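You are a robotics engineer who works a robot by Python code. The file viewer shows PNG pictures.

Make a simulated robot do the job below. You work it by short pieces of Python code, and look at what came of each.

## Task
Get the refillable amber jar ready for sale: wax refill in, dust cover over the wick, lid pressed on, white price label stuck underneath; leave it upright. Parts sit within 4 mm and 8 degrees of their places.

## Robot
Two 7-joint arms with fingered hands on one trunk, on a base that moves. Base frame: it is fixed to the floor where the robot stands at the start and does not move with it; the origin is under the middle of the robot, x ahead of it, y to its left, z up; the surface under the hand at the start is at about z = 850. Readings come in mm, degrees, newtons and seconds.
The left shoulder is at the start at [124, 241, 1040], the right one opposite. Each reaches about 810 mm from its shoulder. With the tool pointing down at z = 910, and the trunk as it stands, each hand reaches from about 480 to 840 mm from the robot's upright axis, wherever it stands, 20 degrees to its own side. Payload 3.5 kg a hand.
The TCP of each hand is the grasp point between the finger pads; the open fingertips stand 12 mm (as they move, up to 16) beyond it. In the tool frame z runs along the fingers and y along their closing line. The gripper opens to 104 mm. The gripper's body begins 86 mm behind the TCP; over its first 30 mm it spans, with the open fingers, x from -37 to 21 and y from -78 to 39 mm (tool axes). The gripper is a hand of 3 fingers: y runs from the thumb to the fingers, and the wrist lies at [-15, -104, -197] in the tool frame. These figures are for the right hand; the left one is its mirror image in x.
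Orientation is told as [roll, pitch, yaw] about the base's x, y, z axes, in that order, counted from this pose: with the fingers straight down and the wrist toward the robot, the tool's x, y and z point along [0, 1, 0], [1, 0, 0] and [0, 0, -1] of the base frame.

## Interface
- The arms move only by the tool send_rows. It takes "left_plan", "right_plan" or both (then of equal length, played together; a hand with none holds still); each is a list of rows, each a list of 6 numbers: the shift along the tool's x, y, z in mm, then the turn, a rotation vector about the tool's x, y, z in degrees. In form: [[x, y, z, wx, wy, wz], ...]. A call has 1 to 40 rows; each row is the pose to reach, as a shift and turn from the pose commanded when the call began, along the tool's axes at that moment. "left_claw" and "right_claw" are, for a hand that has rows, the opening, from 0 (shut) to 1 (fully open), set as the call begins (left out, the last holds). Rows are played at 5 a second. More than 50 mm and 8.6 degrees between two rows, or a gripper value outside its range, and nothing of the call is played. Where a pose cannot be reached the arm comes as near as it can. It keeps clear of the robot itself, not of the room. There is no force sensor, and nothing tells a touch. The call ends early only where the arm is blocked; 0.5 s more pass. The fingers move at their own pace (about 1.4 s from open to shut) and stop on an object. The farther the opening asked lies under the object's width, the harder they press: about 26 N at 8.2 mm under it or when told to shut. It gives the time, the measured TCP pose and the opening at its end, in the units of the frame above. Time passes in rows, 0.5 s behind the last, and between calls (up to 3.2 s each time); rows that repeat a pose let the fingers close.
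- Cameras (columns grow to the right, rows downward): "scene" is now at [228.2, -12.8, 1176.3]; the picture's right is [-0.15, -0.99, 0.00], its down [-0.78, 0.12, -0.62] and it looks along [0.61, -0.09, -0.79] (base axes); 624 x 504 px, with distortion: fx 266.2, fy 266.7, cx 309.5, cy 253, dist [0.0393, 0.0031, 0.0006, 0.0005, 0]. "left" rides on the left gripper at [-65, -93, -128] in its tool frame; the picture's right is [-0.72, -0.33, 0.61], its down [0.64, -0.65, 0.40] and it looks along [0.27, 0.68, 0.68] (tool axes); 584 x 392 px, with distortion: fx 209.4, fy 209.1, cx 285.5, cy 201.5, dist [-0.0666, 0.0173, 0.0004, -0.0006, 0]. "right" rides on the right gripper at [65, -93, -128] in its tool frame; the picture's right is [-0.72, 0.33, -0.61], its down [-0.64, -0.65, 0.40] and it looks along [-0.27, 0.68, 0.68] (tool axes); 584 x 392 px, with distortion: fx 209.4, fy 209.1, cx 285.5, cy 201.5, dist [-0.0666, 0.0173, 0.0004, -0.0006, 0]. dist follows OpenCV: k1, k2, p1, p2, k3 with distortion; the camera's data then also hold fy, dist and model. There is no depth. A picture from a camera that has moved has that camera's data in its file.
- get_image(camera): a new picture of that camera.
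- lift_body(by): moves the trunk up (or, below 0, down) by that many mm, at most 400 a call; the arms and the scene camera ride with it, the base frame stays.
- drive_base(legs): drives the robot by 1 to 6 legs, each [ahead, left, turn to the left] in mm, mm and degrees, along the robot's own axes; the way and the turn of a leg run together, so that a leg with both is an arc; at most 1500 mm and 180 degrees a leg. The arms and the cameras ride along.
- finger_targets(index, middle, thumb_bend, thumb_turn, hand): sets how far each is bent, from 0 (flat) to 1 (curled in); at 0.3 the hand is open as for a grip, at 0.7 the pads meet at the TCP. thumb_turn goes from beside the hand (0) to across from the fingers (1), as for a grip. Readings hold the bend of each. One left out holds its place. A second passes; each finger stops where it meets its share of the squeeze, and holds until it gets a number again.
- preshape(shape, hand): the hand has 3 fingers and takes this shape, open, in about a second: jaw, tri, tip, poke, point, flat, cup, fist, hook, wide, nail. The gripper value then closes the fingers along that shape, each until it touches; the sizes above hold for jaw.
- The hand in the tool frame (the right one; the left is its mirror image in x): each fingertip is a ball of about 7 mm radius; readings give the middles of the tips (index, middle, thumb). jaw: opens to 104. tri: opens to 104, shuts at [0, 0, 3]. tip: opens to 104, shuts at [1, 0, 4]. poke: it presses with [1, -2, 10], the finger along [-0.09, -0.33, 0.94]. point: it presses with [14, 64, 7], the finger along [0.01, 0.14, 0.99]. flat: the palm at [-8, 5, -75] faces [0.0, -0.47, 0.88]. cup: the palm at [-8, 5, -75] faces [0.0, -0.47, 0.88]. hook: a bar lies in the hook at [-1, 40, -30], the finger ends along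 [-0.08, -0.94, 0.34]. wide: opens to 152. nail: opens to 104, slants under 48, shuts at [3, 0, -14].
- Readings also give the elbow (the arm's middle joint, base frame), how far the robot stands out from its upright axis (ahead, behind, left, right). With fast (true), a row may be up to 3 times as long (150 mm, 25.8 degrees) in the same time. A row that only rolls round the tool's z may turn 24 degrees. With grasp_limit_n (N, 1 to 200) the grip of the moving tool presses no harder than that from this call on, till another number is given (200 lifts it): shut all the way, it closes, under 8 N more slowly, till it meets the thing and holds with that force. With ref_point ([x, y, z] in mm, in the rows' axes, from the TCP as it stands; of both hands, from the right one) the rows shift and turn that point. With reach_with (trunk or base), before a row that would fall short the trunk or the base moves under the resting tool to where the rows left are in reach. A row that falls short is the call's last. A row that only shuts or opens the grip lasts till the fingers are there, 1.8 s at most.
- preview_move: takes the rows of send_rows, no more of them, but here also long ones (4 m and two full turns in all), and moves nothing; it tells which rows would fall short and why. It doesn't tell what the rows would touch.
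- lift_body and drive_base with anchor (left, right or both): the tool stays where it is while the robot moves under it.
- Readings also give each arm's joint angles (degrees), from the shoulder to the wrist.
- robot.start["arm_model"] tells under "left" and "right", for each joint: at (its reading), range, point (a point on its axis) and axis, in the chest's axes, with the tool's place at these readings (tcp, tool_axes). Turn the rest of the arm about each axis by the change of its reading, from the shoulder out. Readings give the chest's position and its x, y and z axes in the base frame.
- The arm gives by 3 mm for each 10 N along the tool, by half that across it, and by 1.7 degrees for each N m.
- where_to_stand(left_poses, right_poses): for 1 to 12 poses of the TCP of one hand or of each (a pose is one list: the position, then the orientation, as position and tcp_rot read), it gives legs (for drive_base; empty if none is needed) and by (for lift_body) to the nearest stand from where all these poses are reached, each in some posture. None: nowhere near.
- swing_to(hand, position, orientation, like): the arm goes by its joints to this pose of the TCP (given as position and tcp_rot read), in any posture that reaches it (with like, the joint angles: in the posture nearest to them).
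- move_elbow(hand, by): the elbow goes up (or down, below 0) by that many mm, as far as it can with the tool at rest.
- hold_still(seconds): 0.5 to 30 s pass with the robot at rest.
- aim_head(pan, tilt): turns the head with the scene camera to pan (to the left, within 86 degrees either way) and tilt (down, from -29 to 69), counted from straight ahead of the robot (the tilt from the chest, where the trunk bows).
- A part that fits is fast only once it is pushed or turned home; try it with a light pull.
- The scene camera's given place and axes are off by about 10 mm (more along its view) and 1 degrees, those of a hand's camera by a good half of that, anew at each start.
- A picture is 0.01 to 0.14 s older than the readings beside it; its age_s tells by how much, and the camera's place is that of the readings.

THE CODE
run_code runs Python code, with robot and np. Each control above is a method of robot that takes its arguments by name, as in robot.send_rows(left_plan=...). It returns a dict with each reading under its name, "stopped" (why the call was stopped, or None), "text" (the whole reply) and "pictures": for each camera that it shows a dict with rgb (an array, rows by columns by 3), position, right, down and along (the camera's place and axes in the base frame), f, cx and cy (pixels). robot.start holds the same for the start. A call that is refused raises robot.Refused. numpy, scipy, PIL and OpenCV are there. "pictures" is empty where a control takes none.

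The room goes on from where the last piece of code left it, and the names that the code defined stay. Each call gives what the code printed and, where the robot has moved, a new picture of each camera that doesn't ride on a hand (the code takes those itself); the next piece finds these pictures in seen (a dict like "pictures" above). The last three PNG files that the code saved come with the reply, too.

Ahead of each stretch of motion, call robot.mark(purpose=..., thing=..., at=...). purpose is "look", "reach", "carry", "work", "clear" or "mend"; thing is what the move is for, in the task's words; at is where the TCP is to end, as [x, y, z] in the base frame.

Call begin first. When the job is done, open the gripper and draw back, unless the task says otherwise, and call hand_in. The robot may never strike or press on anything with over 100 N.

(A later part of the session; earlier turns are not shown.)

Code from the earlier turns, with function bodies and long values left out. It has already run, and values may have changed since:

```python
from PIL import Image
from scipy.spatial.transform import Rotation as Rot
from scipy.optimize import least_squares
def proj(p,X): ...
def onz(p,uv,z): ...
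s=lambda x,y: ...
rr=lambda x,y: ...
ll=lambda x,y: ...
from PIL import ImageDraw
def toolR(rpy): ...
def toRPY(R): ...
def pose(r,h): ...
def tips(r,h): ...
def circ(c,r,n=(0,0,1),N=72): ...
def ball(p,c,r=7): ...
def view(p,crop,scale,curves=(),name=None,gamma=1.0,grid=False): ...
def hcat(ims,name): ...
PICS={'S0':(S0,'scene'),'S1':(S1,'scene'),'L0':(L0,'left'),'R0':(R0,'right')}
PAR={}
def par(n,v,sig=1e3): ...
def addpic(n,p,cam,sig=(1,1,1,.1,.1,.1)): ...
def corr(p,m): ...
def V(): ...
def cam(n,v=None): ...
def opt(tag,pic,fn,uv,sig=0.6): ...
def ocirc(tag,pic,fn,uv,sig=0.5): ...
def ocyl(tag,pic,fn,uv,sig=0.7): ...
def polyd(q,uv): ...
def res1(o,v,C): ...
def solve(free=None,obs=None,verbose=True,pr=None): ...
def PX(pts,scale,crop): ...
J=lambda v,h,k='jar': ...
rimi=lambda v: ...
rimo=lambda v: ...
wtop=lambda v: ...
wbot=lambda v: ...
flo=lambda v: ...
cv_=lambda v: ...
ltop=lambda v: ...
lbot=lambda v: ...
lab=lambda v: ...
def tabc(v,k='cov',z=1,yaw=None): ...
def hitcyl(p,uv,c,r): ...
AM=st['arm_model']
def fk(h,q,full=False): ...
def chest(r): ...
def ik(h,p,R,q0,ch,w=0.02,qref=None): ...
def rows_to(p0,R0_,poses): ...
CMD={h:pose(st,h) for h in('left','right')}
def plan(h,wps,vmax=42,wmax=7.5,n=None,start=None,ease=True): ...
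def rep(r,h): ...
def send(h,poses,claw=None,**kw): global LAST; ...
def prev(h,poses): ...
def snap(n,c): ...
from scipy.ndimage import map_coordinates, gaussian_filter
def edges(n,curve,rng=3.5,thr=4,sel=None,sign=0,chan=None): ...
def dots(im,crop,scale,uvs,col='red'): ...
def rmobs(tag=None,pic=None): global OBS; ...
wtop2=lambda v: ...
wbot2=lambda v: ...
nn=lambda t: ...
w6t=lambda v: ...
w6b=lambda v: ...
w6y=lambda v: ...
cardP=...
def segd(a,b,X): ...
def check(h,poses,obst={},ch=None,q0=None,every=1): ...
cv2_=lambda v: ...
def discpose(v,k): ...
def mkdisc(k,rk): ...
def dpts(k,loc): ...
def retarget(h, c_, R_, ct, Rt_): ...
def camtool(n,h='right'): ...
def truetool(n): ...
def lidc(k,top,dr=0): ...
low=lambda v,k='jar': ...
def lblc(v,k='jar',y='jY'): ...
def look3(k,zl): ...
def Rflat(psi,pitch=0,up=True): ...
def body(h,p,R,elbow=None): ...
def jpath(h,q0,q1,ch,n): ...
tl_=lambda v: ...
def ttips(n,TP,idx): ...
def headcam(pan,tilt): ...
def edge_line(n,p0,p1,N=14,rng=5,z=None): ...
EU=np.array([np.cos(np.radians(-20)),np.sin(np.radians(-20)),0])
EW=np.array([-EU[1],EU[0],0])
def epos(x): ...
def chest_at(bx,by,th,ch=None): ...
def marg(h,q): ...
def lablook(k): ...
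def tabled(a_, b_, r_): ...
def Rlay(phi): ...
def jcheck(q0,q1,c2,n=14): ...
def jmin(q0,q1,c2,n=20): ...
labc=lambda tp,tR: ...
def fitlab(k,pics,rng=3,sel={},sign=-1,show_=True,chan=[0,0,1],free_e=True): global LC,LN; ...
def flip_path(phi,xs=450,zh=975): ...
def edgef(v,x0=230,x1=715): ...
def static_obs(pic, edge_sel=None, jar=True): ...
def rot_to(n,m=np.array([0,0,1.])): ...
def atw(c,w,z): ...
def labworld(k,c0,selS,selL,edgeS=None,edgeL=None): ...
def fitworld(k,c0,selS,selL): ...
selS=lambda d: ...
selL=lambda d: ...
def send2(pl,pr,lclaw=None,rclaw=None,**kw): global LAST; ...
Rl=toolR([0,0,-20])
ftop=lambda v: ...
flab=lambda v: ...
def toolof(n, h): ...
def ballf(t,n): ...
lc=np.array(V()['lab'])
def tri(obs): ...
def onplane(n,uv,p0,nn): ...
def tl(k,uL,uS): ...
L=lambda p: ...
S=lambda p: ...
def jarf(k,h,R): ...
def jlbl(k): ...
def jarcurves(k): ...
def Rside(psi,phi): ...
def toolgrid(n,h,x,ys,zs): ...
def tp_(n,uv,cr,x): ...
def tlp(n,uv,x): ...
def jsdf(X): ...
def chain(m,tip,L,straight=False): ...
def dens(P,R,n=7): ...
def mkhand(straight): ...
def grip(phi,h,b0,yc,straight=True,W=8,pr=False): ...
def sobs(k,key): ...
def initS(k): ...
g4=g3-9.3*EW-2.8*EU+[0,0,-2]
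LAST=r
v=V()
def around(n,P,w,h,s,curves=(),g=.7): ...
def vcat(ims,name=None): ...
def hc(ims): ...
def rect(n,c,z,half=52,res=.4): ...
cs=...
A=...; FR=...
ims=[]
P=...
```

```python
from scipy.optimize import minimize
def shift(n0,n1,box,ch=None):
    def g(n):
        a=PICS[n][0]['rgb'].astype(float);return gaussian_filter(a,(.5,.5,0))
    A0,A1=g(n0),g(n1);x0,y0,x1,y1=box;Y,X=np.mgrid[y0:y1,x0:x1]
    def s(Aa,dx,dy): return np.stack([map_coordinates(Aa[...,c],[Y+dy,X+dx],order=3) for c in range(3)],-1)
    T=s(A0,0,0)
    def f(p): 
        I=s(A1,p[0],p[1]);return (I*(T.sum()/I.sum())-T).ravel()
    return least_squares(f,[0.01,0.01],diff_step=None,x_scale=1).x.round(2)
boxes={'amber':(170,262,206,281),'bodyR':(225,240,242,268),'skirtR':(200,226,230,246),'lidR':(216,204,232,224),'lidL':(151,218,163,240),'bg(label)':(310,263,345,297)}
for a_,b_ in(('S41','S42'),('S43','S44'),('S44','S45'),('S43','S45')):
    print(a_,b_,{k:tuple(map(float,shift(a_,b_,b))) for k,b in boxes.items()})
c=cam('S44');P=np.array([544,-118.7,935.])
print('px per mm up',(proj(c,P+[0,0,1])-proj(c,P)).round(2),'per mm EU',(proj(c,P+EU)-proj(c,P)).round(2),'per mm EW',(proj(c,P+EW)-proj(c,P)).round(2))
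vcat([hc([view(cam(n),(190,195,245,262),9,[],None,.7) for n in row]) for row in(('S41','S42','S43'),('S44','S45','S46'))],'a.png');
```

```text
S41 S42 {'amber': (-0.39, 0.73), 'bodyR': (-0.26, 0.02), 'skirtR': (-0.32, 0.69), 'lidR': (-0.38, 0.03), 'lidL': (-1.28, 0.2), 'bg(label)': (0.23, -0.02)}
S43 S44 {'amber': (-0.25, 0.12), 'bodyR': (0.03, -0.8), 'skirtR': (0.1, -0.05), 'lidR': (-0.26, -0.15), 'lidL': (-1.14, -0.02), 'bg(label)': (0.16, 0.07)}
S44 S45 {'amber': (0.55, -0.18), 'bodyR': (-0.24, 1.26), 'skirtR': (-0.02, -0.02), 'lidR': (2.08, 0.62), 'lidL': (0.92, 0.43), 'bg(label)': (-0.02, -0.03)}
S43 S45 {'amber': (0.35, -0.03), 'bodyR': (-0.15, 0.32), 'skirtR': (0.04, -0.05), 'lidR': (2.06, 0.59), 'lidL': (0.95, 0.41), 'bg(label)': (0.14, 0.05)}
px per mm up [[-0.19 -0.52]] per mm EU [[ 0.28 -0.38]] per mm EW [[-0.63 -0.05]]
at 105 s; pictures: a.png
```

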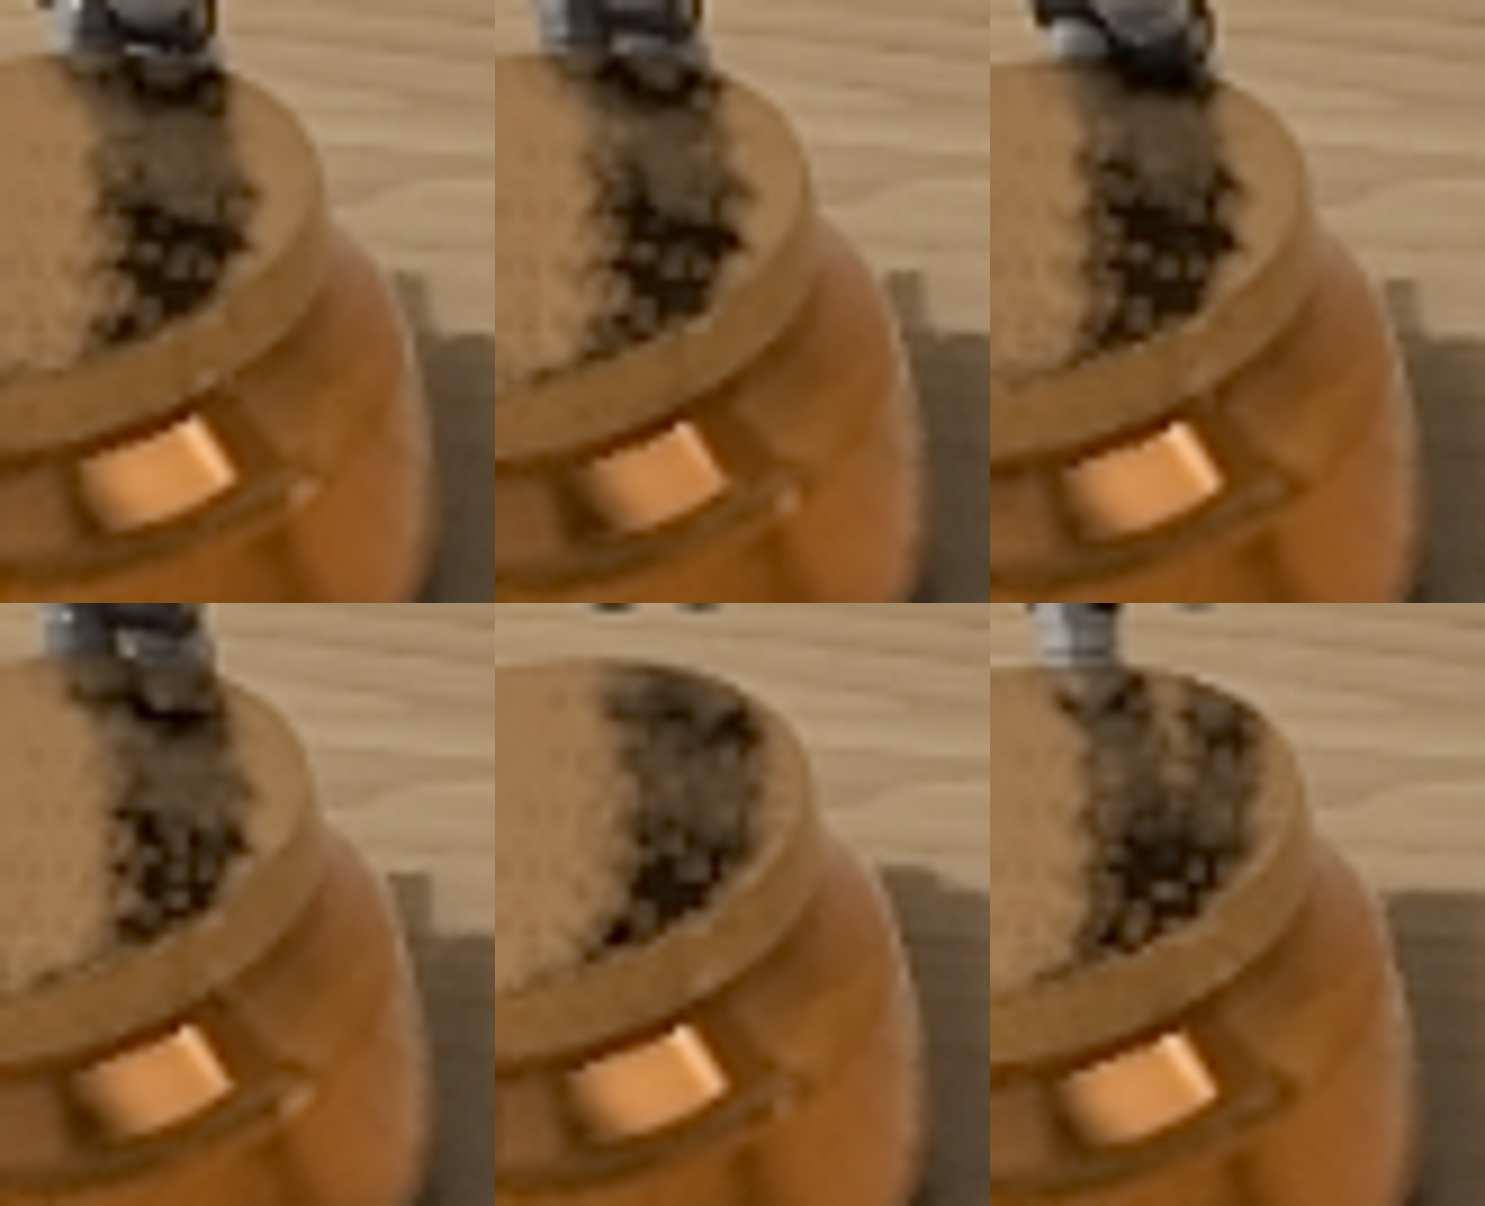

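```python
cr=(230,170)
M={'50':dict(top=[(105,262),(160,200),(240,150),(320,135),(385,150),(445,192),(490,270),(504,385),(497,455),(480,540),(440,603),(410,645)],bot=[(545,350),(549,440),(535,530),(500,600)],sh=[(470,173),(540,202),(610,258)],low=[(725,410),(748,480),(753,560),(738,640),(700,720),(640,775),(560,820),(480,835)]),
   '51':dict(top=[(112,285),(170,218),(250,168),(330,153),(398,168),(458,210),(505,290),(522,410),(517,480),(495,570),(458,635),(435,660)],bot=[(560,360),(566,455),(552,550),(515,625)],sh=[(490,198),(560,226),(630,282)],low=[(750,430),(773,500),(778,575),(762,655),(722,732),(665,785),(585,828),(505,842)])}
res={}
for k,(c0,zl) in{'50':((527.6,-112.2),0),'51':((524.5,-112.8),10)}.items():
    par('j'+k,[*c0,850.4,0,0,-20]);PAR['j'+k][2]=np.array([5,5,.01,.01,.01,3.])
    par('k'+k,[*c0,850.4+zl,0,0,0]);PAR['k'+k][2]=np.array([5,5,3,2,2,.01]);v=V();m=M[k]
    ob=[('top','L'+k,'c',jarf('k'+k,92.7,49.94),PX(m['top'],5,cr),.6),('bot','L'+k,'c',jarf('k'+k,78.3,49.94),PX(m['bot'],5,cr),1.),('low','L'+k,'c',jarf('j'+k,12,59.7),PX(m['low'],5,cr),.7),('sh','L'+k,'c',jarf('j'+k,57,59.5),PX(m['sh'],5,cr),1.)]
    f=jarf('k'+k,92.7,49.94);c=proj(cam('S'+k),f(v)[0])[0]
    ob.append(('stop','S'+k,'c',f,edges('S'+k,circ(*f(v),N=64),2.5,3,lambda q:(q[1]<c[1]+6 and (q[0]<152 or 181<q[0]<194 or (q[0]>210 and q[1]<c[1]-12))),1,[0,0,1]),.5))
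    fb=jarf('j'+k,50,60.0)
    ob.append(('sl','S'+k,'c',fb,edges('S'+k,circ(*fb(v),N=200),2.5,3,lambda q:q[0]<153 and 252<q[1]<262,1,[0,0,1]),.7))
    ob=[o for o in ob if len(o[4])>0]
    PAR['e_L'+k][2]=np.array([.5,.5,.5,.1,.1,.1])
    solve(free=['j'+k,'k'+k,'e_L'+k],obs=ob,pr=['j'+k,'k'+k]);v=V()
    res[k]=(jarf('k'+k,78.3,0)(v)[0],jarf('j'+k,78.3,0)(v)[0]);print(k,'lid bottom - jar',(res[k][0]-res[k][1]).round(1))
def both(k):
    v=V();return [circ(*jarf('k'+k,92.7,49.94)(v)),circ(*jarf('k'+k,78.3,49.94)(v)),circ(*jarf('j'+k,57,60)(v)),circ(*jarf('j'+k,12,59.7)(v)),jlbl('j'+k)(v)[[0,1,2,3,0]]]
hcat([view(cam('L'+k),(230,170,400,360),5,both(k),None,.7) for k in('50','51')],'a.png')
hcat([view(cam('S'+k),(135,190,245,305),7,both(k),None,.7) for k in('50','51')],'b.png')
r=prev('left',[CMD['left']])
```

```text
j50 [ 527.41 -110.55  850.4     0.      0.    -20.  ] +- [0.6 0.3 0.  0.  0.  3. ]
k50 [ 5.2880e+02 -1.1211e+02  8.4988e+02  4.2000e-01 -2.4000e-01  0.0000e+00] +- [1.5 0.9 0.7 0.6 0.5 0. ]
big res: [('sh', 'L50', 1.91)]
50 lid bottom - jar [ 1.1 -2.1 -0.5]
j51 [ 523.43 -110.37  850.4     0.      0.    -20.  ] +- [0.6 0.4 0.  0.  0.  3. ]
k51 [ 5.2172e+02 -1.0960e+02  8.6057e+02  1.5300e+00  4.9000e-01  0.0000e+00] +- [1.6 0.9 0.8 0.6 0.6 0. ]
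big res: [('sh', 'L51', 1.36)]
51 lid bottom - jar [-1.  -1.3 10.1]
every row is in reach
left fingertips at the last pose, as now bent (base frame): [[601.0, -161.0, 961.0], [574.0, -134.0, 940.0], [472.0, -90.0, 950.0]]
at 105 s; pictures: scene, a.png, b.png
```

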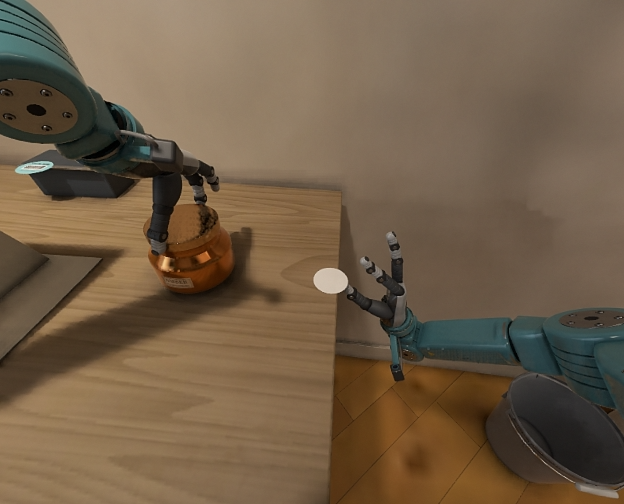

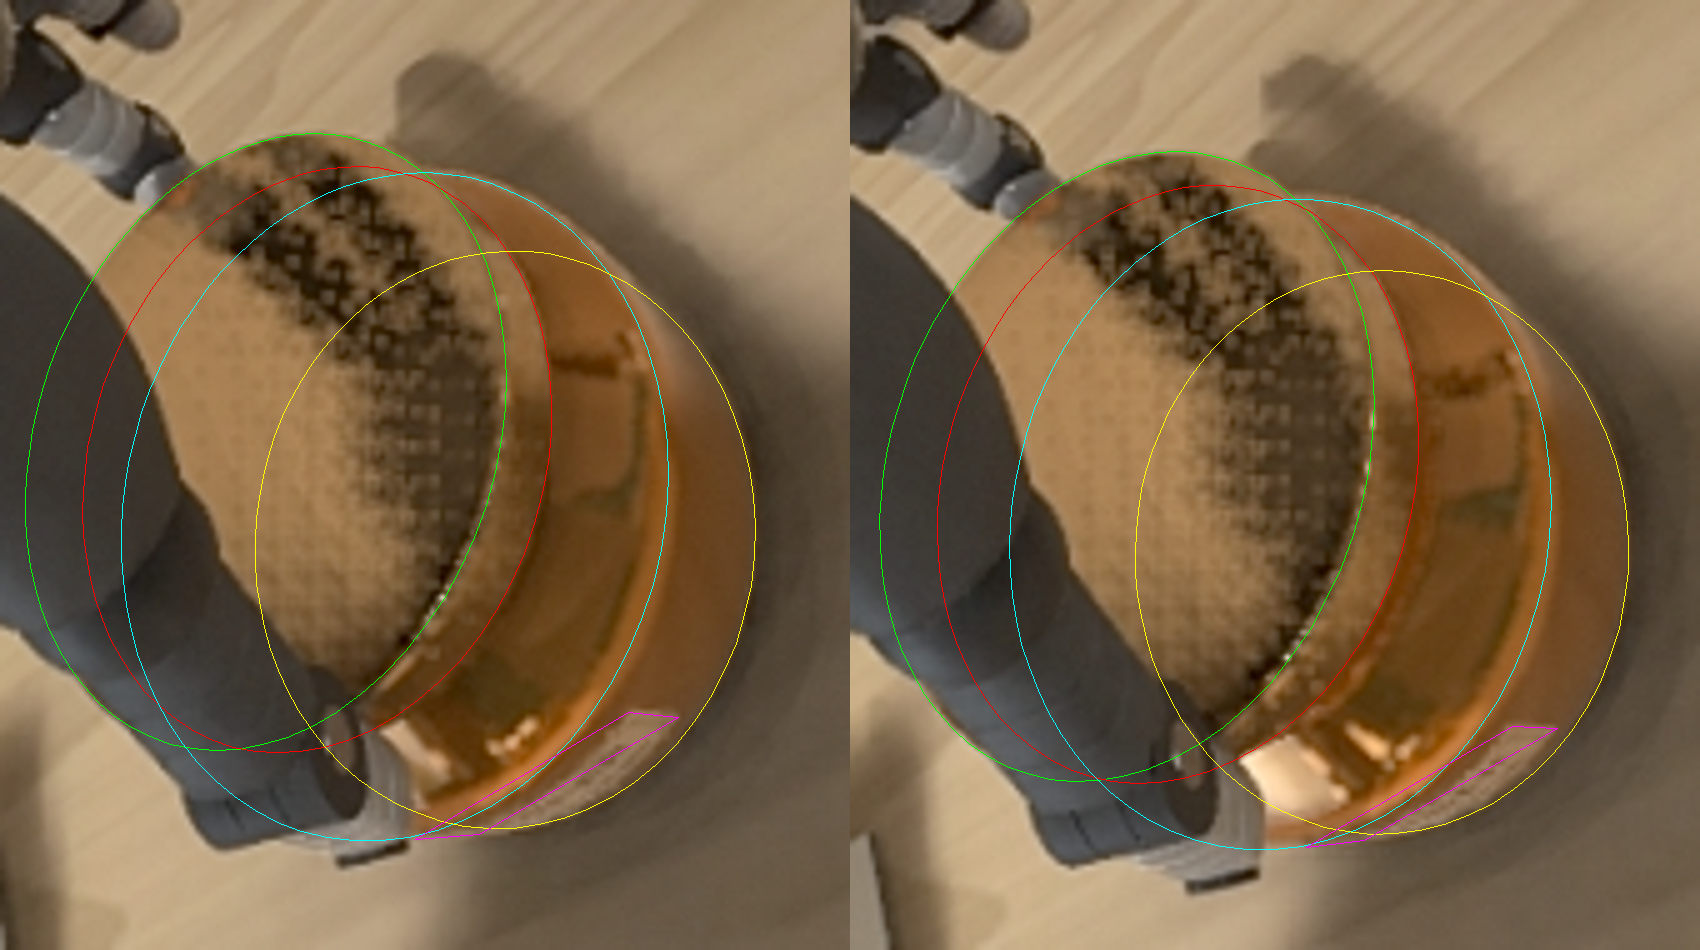

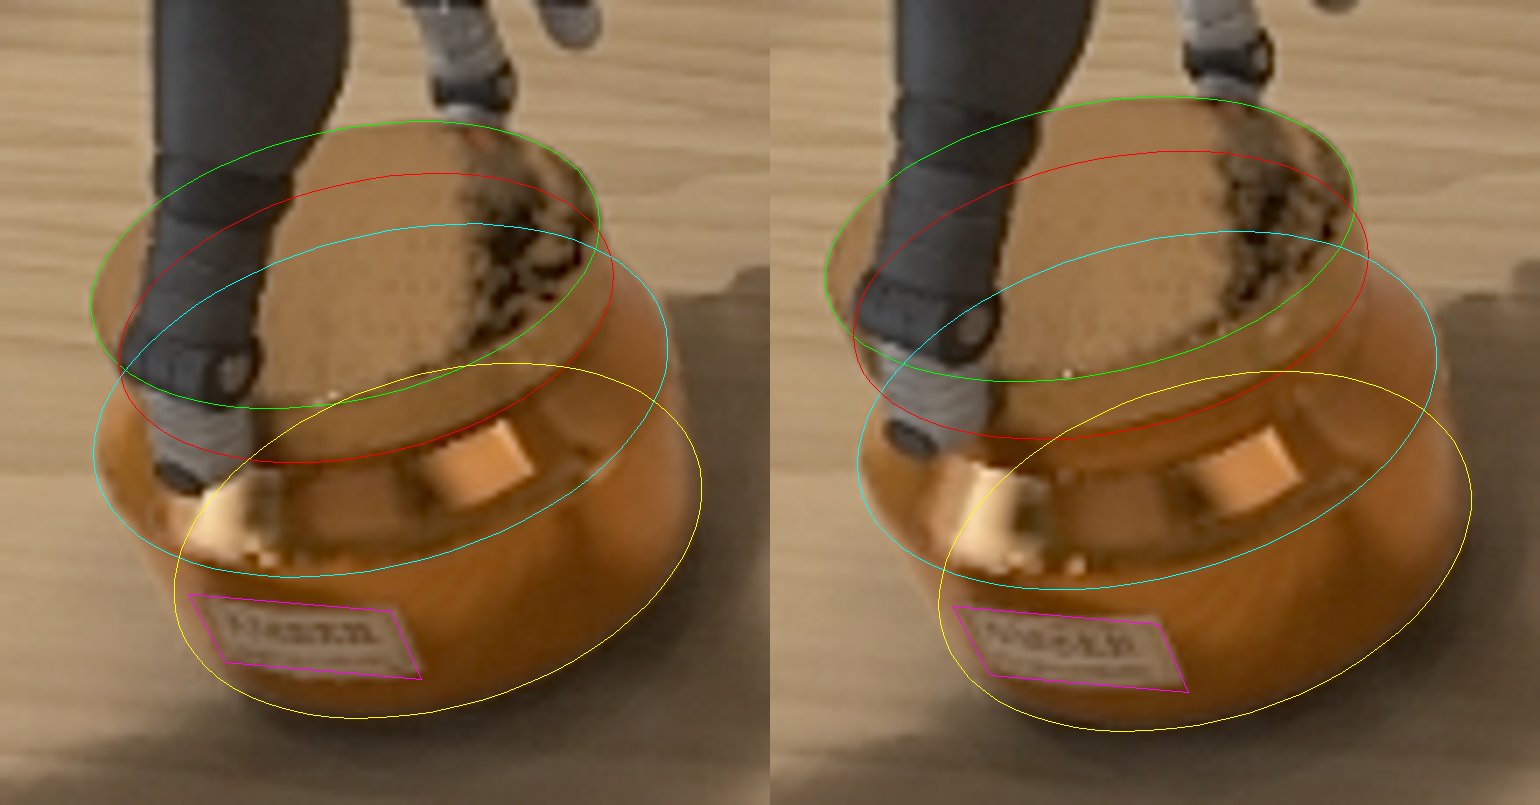

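```python
def ike(h,p,R,q0,ch,ez):
    cp,cR=ch;pl=cR.T@(np.array(p)-cp);Rl_=cR.T@R;lo,hi=np.array(AM[h]['range']).T
    def f(q):
        t,Rr,pts=fk(h,q,True);return np.r_[t-pl,np.degrees(Rot.from_matrix(Rr@Rl_.T).as_rotvec())*3,0.1*((cR@pts[3]+cp)[2]-ez)]
    s=least_squares(f,np.clip(q0,lo+1,hi-1),bounds=(lo,hi));pts=fk(h,s.x,True)[2]@cR.T+cp
    return s.x,np.linalg.norm(f(s.x)[:6]),pts
jc=np.array([524.5,-111.3]);ch=chest(LAST);FO=70
for phi in(55,65):
  for psi in(10,25,40):
    Rs=Rside(psi,phi);q=np.array([81,45,-71,122,23,-61,127.])
    for ez in(960,1010,1060):
        out=[]
        for nm,c in(('jar',jc),('lab',lc)):
            p=np.r_[c,895];q,e,pts=ike('left',p,Rs,q,ch,ez);caps=body('left',p,Rs,pts[3])
            cd=min(segd(a_,b_,cardP)-r_ for a_,b_,r_ in caps.values())
            out.append(f"{nm} q{q.round(0).astype(int).tolist()} e{e:.0f} el{pts[3].round(0).astype(int).tolist()} card{cd:.0f}")
        print(phi,psi,ez,' | '.join(out))
```

```text
Traceback (most recent call last):
  File "code112", line 15, in <module>
    p=np.r_[c,895];q,e,pts=ike('left',p,Rs,q,ch,ez);caps=body('left',p,Rs,pts[3])
                           ~~~^^^^^^^^^^^^^^^^^^^^^
  File "code112", line 6, in ike
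    s=least_squares(f,np.clip(q0,lo+1,hi-1),bounds=(lo,hi));pts=fk(h,s.x,True)[2]@cR.T+cp
  File "code112", line 5, in f
    t,Rr,pts=fk(h,q,True);return np.r_[t-pl,np.degrees(Rot.from_matrix(Rr@Rl_.T).as_rotvec())*3,0.1*((cR@pts[3]+cp)[2]-ez)]
    ^^^^^^^^
ValueError: too many values to unpack (expected 3)
at 105 s; pictures: none, as the robot has not moved
```

```python
def ike(h,p,R,q0,ch,ez):
    cp,cR=ch;pl=cR.T@(np.array(p)-cp);Rl_=cR.T@R;lo,hi=np.array(AM[h]['range']).T
    def f(q):
        t,Rr,pts=fk(h,q,True)[:3];return np.r_[t-pl,np.degrees(Rot.from_matrix(Rr@Rl_.T).as_rotvec())*3,0.1*((cR@pts[3]+cp)[2]-ez)]
    s=least_squares(f,np.clip(q0,lo+1,hi-1),bounds=(lo,hi));pts=fk(h,s.x,True)[2]@cR.T+cp
    return s.x,np.linalg.norm(f(s.x)[:6]),pts
for phi in(55,65):
  for psi in(10,25,40):
    Rs=Rside(psi,phi);q=np.array([81,45,-71,122,23,-61,127.])
    for ez in(960,1010,1060):
        out=[]
        for nm,c in(('jar',jc),('lab',lc)):
            p=np.r_[c,895];q,e,pts=ike('left',p,Rs,q,ch,ez);caps=body('left',p,Rs,pts[3])
            cd=min(segd(a_,b_,cardP)-r_ for a_,b_,r_ in caps.values())
            out.append(f"{nm} q{q.round(0).astype(int).tolist()} e{e:.0f} el{pts[3].round(0).astype(int).tolist()} card{cd:.0f}")
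        print(phi,psi,ez,' | '.join(out))
print(len(cardP),cardP.min(0),cardP.max(0))
```

```text
55 10 960 jar q[81, 53, -68, 121, 42, -44, 107] e0 el[248, 275, 960] card39 | lab q[91, 15, -84, 119, 20, -72, 137] e0 el[346, 105, 960] card49
55 10 1010 jar q[98, 55, -89, 121, 38, -37, 120] e0 el[254, 282, 1010] card39 | lab q[102, 16, -94, 119, 22, -68, 148] e0 el[355, 106, 1010] card66
55 10 1060 jar q[116, 53, -109, 121, 30, -31, 136] e0 el[261, 277, 1060] card39 | lab q[112, 14, -104, 119, 23, -63, 159] e0 el[357, 98, 1060] card88
55 25 960 jar q[84, 49, -73, 128, 24, -63, 130] e0 el[264, 260, 960] card77 | lab q[92, 7, -86, 118, 15, -91, 148] e0 el[351, 59, 960] card54
55 25 1010 jar q[99, 50, -91, 128, 23, -59, 142] e0 el[272, 265, 1010] card78 | lab q[102, 7, -95, 118, 20, -88, 159] e0 el[360, 59, 1010] card66
55 25 1060 jar q[115, 48, -108, 128, 21, -55, 154] e0 el[279, 259, 1060] card78 | lab q[112, 5, -103, 118, 26, -84, 169] e0 el[361, 51, 1060] card89
55 40 960 jar q[87, 40, -78, 130, 16, -85, 145] e0 el[294, 226, 960] card86 | lab q[91, -3, -88, 112, 13, -108, 157] e0 el[348, 7, 960] card84
55 40 1010 jar q[101, 41, -93, 130, 19, -82, 155] e0 el[302, 230, 1010] card93 | lab q[102, -3, -95, 112, 23, -105, 168] e0 el[357, 6, 1010] card93
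55 40 1060 jar q[114, 40, -107, 130, 21, -78, 166] e0 el[308, 223, 1060] card102 | lab q[106, -4, -98, 112, 27, -103, 172] e1 el[358, 3, 1032] card100
65 10 960 jar q[80, 56, -73, 120, 32, -31, 121] e0 el[235, 286, 960] card26 | lab q[92, 19, -91, 120, 8, -64, 151] e0 el[343, 122, 960] card53
65 10 1010 jar q[99, 57, -96, 120, 18, -26, 142] e0 el[246, 289, 1010] card26 | lab q[102, 18, -101, 120, 8, -62, 163] e0 el[353, 117, 1010] card68
65 10 1060 jar q[117, 54, -117, 120, 0, -24, 168] e0 el[257, 280, 1060] card26 | lab q[110, 16, -108, 120, 8, -61, 172] e0 el[356, 109, 1045] card81
65 25 960 jar q[83, 52, -79, 128, 11, -53, 145] e0 el[250, 273, 960] card69 | lab q[92, 9, -93, 120, 5, -86, 160] e0 el[350, 73, 960] card49
65 25 1010 jar q[100, 52, -98, 128, 7, -51, 159] e0 el[263, 274, 1010] card70 | lab q[103, 8, -102, 120, 9, -85, 171] e0 el[360, 67, 1010] card64
65 25 1060 jar q[115, 50, -115, 128, 3, -51, 172] e0 el[273, 265, 1056] card70 | lab q[104, 8, -102, 120, 10, -85, 172] e1 el[360, 66, 1015] card66
65 40 960 jar q[87, 44, -85, 132, 4, -78, 157] e0 el[283, 240, 960] card86 | lab q[92, -1, -94, 114, 5, -106, 167] e0 el[349, 17, 960] card77
65 40 1010 jar q[101, 43, -101, 132, 6, -77, 168] e0 el[296, 238, 1010] card91 | lab q[97, -2, -97, 114, 9, -105, 172] e1 el[354, 14, 982] card81
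65 40 1060 jar q[106, 42, -106, 132, 7, -77, 172] e1 el[300, 235, 1028] card93 | lab q[97, -2, -97, 114, 9, -105, 172] e2 el[354, 14, 984] card81
352 [409.51684346  64.19316368 852.56335813] [ 688.7503344   514.08233127 1115.66403059]
at 105 s; pictures: none, as the robot has not moved
```

```python
robot.mark(purpose='mend',thing='lid',at=list((g4+2*EU).round(0)))
p0=CMD['left'][0];g5=g4+2.2*EU
r=send('left',[(p0+2.2*EU+[0,0,-.5],Rl),(g5+[0,0,7],Rl),(g5+[0,0,2],Rl),(g5+[0,0,-2],Rl)])
T=tips(r,'left');print(T,(T[1]+T[2])/2)
k='52';snap('L'+k,'left');snap('S'+k,'scene');initS(k)
c=(T[1]+T[2])/2
par('j52',[c[0],c[1]+1,850.4,0,0,-20])
hcat([view(cam('L'+k),(230,170,400,360),4.5,jarcurves('j52'),None,.7),view(cam('S'+k),(135,190,245,305),7.5,jarcurves('j52'),None,.7)],'b.png')
```

```text
t 105.7 stopped None chest [39.4, -188.5, 1044.6] [-64.3, -188.2, -0.0]
left pos [ 528.1 -129.1  936.1] rpy [-0.3, -0.2, -19.7] err [-0.2 -0.5  2.1] [-0.4 -0.1  0.3] w 132.9 tips [[-6.3, 82.6, -13.8], [10.2, 47.4, 5.7], [15.5, -64.3, -4.1]] bend [0.14, 0.38, 0.07, 1.0] q [114.3, 29.6, -81.6, 102.1, 69.1, -78.0, 54.5] elbow [332.3, 174.9, 1074.9]
[[ 603.72022012 -162.79077785  950.22104094]
 [ 576.17260327 -135.510218    930.51216323]
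 [ 472.78274712  -92.80737372  939.89431299]] [ 524.47767519 -114.15879586  935.20323811]
at 106 s; pictures: scene, b.png
```

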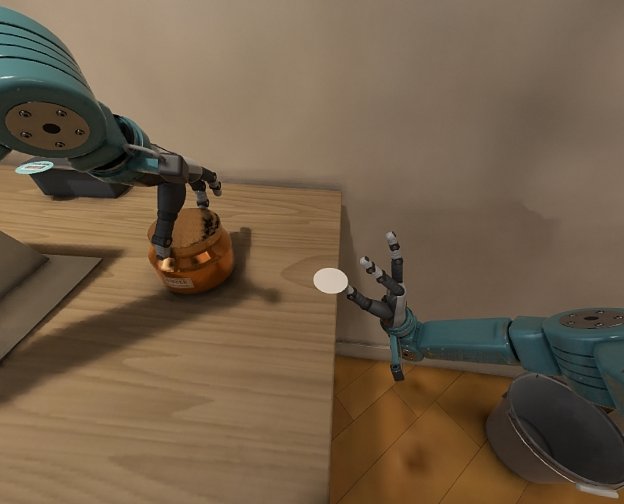

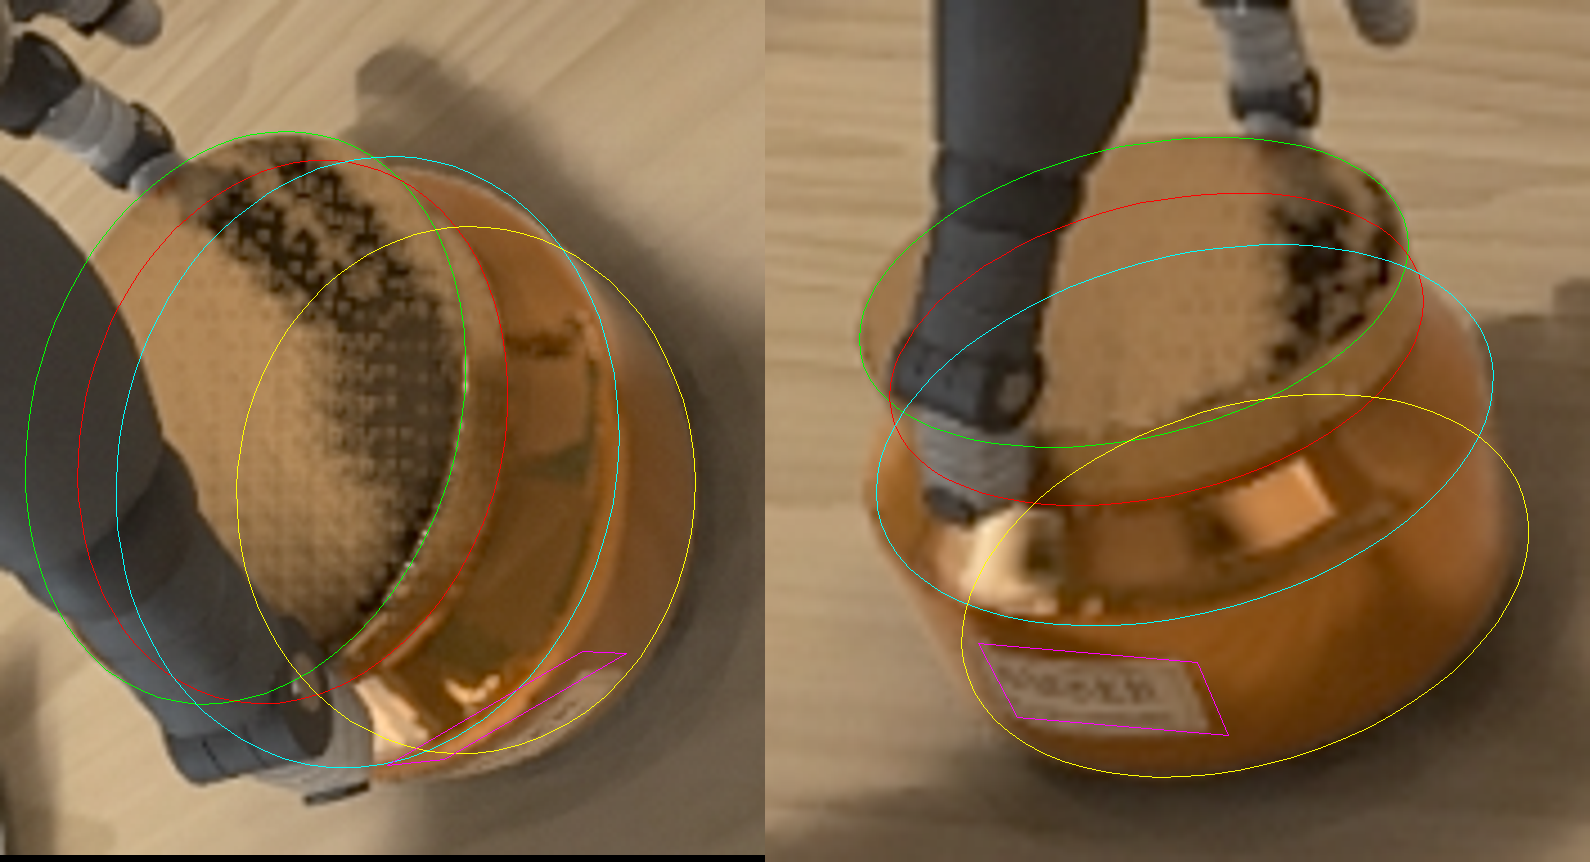

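```python
jc=np.array([523.8,-112.2]);Rp=toolR([0,0,-12])
pc=np.r_[jc,0]-Rp[:,0]*1.7+[0.3,-.5,0]
p0=CMD['left'][0]
r=send('left',[(p0-.7*EU+[0,0,2],Rl),(p0-.7*EU+[0,0,3],Rl),(p0+[0,0,10],Rl),((p0+pc)/2*[1,1,0]+[0,0,962],toolR([0,0,-16])),(pc+[0,0,970],Rp)],claw=0.95)
robot.mark(purpose='work',thing='lid',at=list((pc+[0,0,954]).round(0)))
r=send('left',[(pc+[0,0,z],Rp) for z in(970,969,968,966,964,962,960)],claw=0.0)
k='53';snap('L'+k,'left');snap('S'+k,'scene');initS(k)
par('j53',[*jc,850.4,0,0,-20])
hcat([view(cam('L'+k),(230,170,400,360),4.5,jarcurves('j53'),None,.7),view(cam('S'+k),(135,190,245,305),7.5,jarcurves('j53'),None,.7)],'b.png')
print(tips(r,'left'))
```

```text
t 107.2 stopped None chest [39.8, -188.5, 1044.5] [-64.3, -188.2, -0.0]
left pos [ 524.  -114.1  969.6] rpy [-0.3, 0.3, -11.9] err [ 0.3  0.3 -0.4] [-0.2  0.4  0.1] w 145.2 tips [[-6.3, 82.6, -13.8], [10.8, 79.2, -9.6], [0.6, -80.1, -11.4]] bend [0.14, 0.19, 0.0, 1.0] q [118.2, 29.6, -79.8, 102.2, 70.9, -85.0, 60.7] elbow [331.4, 175.5, 1095.8]
t 113.9 stopped None chest [39.8, -188.5, 1044.5] [-64.3, -188.2, -0.0]
left pos [ 523.6 -114.5  959.4] rpy [-0.2, 0.3, -12.0] err [-0.1 -0.1 -0.6] [-0.1  0.3  0. ] w 25.4 tips [[-6.0, 56.0, 3.9], [10.7, 2.7, 3.8], [0.2, -7.0, 3.2]] bend [0.32, 0.71, 0.71, 1.0] q [117.1, 29.9, -80.3, 103.1, 69.7, -84.4, 61.3] elbow [328.8, 177.0, 1091.1]
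[[ 577.10535518 -132.0208382   955.22780687]
 [ 528.44319297 -104.60403554  955.54858868]
 [ 516.77592792 -112.85645146  956.23601699]]
at 114 s; pictures: scene, b.png
```

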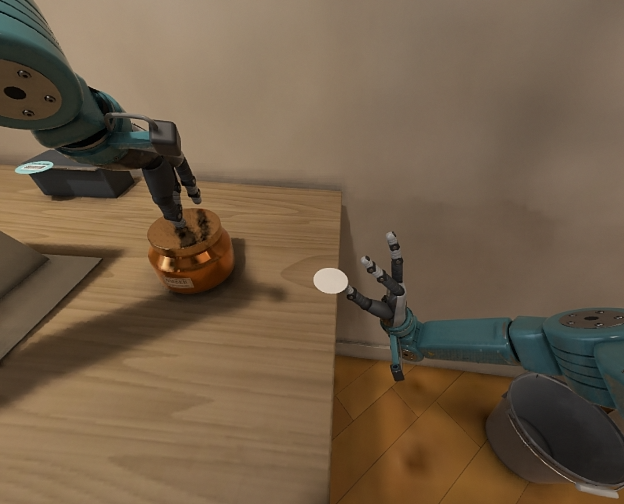

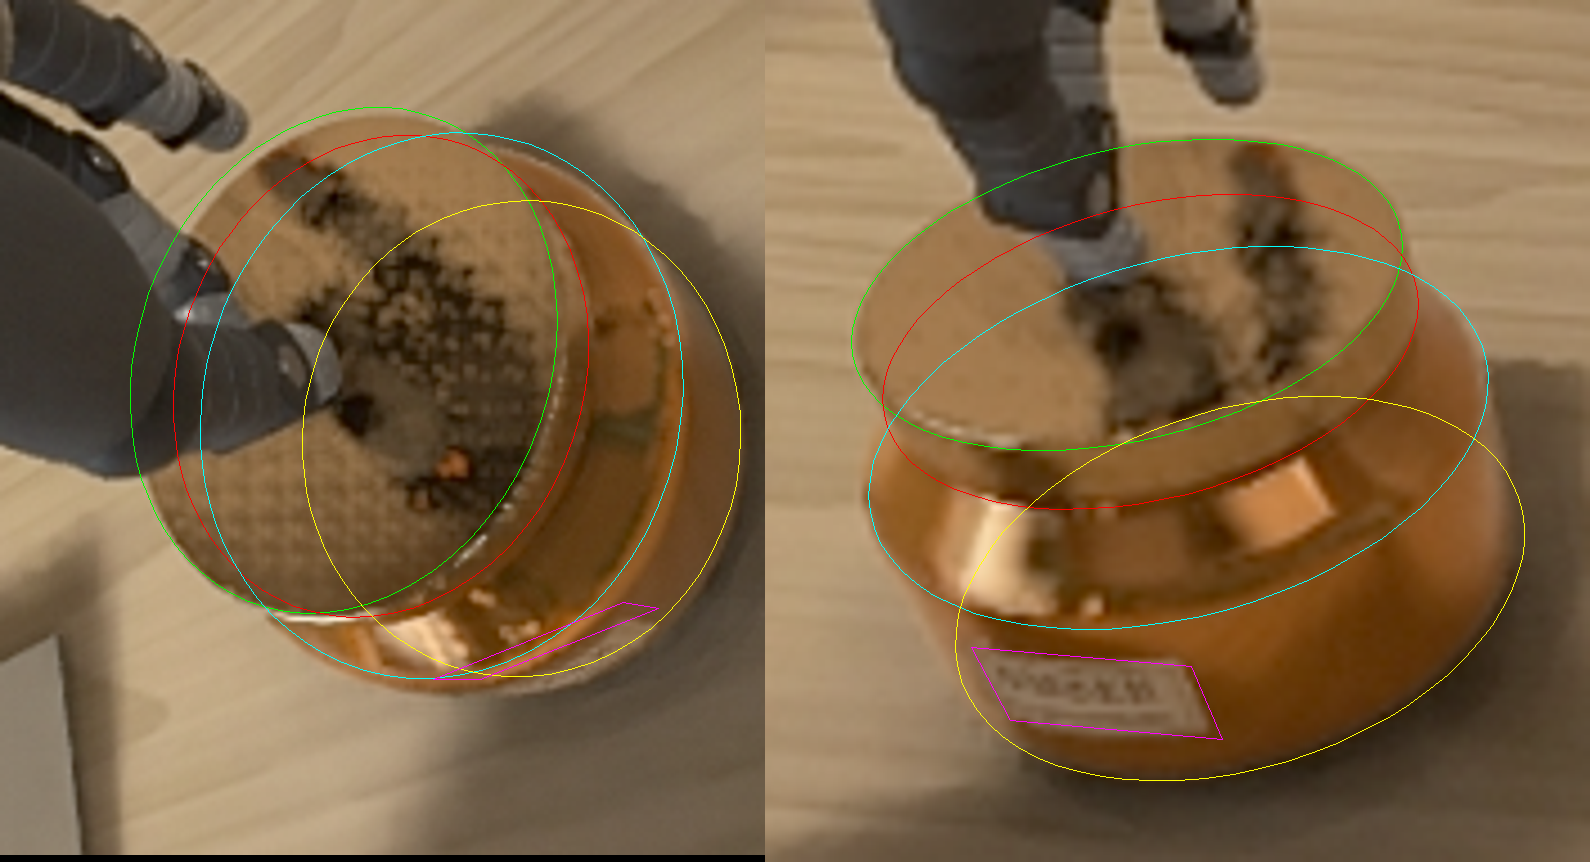

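```python
print(LAST['text']);r=prev('left',[CMD['left']])
snap('L54','left');view(cam('L54'),(130,90,410,330),4,[],'a.png',.6);
```

```text
time_s: 113.9
left_position: [523.6, -114.5, 959.4]
left_tcp_rot: [-0.2, 0.3, -12.0]
left_grip_width: 25.4
left_shape: wide
left_bend: [0.32, 0.71, 0.71, 1.0]
left_fingertips: [[-6.0, 56.0, 3.9], [10.7, 2.7, 3.8], [0.2, -7.0, 3.2]]
left_joint angles: [117.1, 29.9, -80.3, 103.1, 69.7, -84.4, 61.3]
left_elbow: [328.8, 177.0, 1091.1]
right_position: [446.8, -353.6, 841.2]
right_tcp_rot: [167.1, -68.8, -93.7]
right_grip_width: 54.5
right_shape: fingers
right_bend: [0.27, 0.0, 0.71, 1.0]
right_fingertips: [[8.2, 62.4, 1.8], [-12.1, 105.4, -20.4], [-0.4, -6.5, 3.2]]
right_joint angles: [67.7, 40.2, -103.0, 69.5, -124.5, -104.4, -153.3]
right_elbow: [246.7, -600.9, 878.7]
left joints allow a turn about the tool's z of: [120.0, -120.0]
trunk travel left (down, up): [-138.0, 616.0]
robot x, y, heading: [-64.3, -188.2, -0.0]
stands out: [653.0, 240.0, 430.0, 483.0]
chest position: [39.8, -188.5, 1044.5]
chest axes: [[0.9566, 0.0007, -0.2916], [-0.0007, 1.0, 0.0], [0.2916, 0.0002, 0.9566]]
head pan, tilt: [-14.0, 42.0]
every row is in reach
left fingertips at the last pose, as now bent (base frame): [[547.0, -125.0, 955.0], [529.0, -104.0, 956.0], [515.0, -112.0, 957.0]]
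at 116 s; pictures: scene, a.png
```

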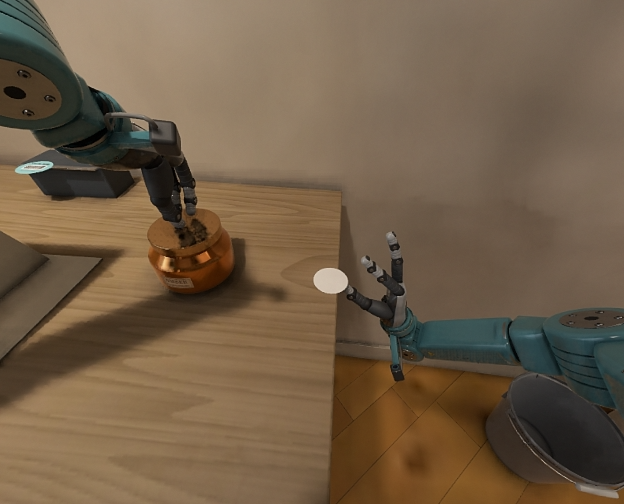

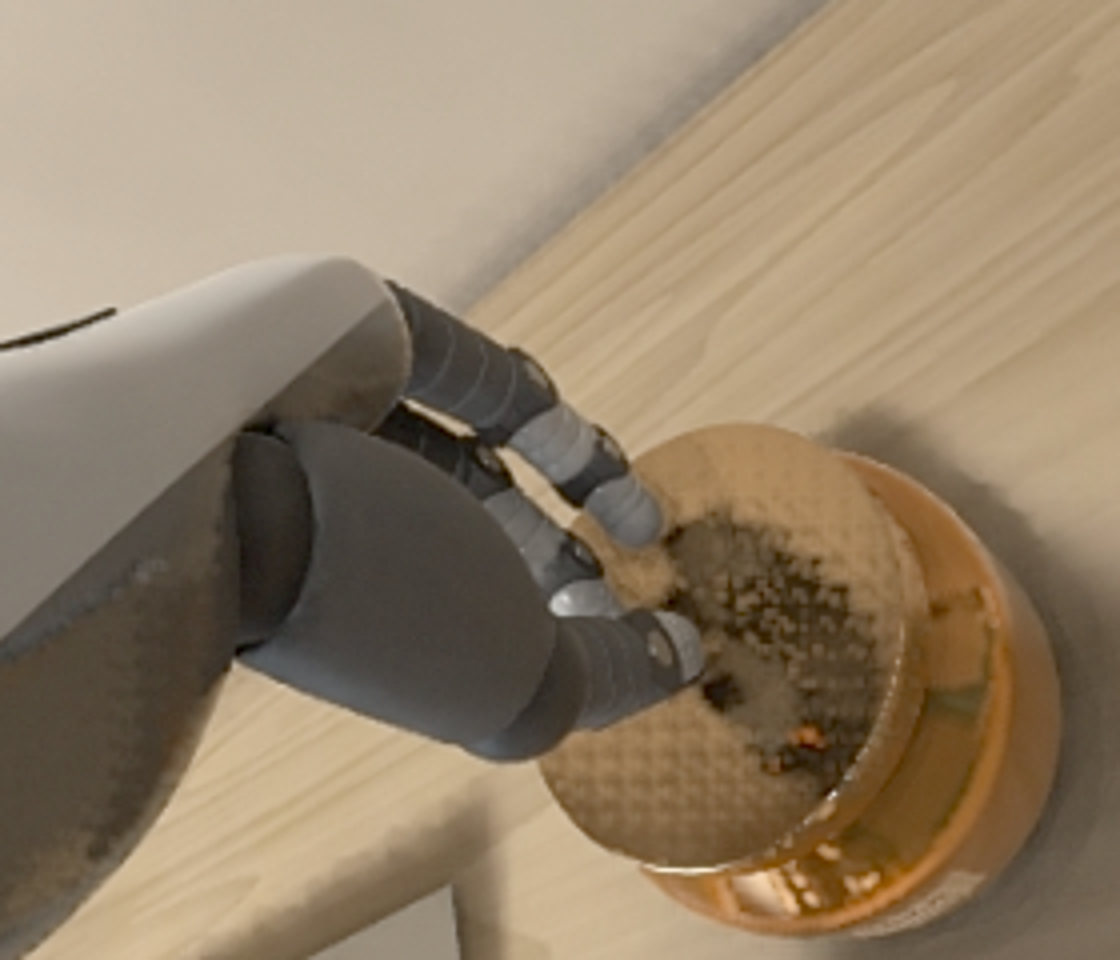

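```python
r=send('left',[(pc+[0,0,z],Rp) for z in(956,952,947,942,938.5)])
print(tips(r,'left'))
k='55';snap('L'+k,'left');snap('S'+k,'scene');initS(k)
hcat([view(cam('L'+k),(230,170,400,360),4.5,jarcurves('j53'),None,.7),view(cam('S'+k),(135,190,245,305),7.5,jarcurves('j53'),None,.7)],'b.png')
boxes={'amber':(160,274,196,292),'skirtR':(196,236,226,254),'lidR':(224,212,234,232),'lidL':(144,226,156,248),'bg(label)':(310,263,345,297)}
print({k:tuple(map(float,shift('S53','S55',b))) for k,b in boxes.items()})
```

```text
t 118.7 stopped None chest [36.6, -188.5, 1044.6] [-64.3, -188.2, -0.0]
left pos [ 523.8 -113.6  954.2] rpy [-0.7, -0.9, -12.0] err [ 0.1  0.8 15.7] [-0.9 -0.7 -0. ] w 0.0 tips [[-6.2, 1.6, 1.9], [9.3, -0.9, 1.3], [0.2, -3.3, 0.4]] bend [0.72, 0.72, 0.69, 1.0] q [116.8, 30.7, -81.6, 104.1, 68.5, -82.3, 62.4] elbow [328.6, 184.2, 1092.4]
[[ 524.0990865  -120.02534232  952.40124395]
 [ 524.87162555 -104.33696     952.77251671]
 [ 520.61925706 -112.72445533  953.74580195]]
{'amber': (0.7, -0.27), 'skirtR': (0.15, 0.11), 'lidR': (0.2, 0.27), 'lidL': (0.86, 0.09), 'bg(label)': (-0.32, -0.19)}
at 119 s; pictures: scene, b.png
```

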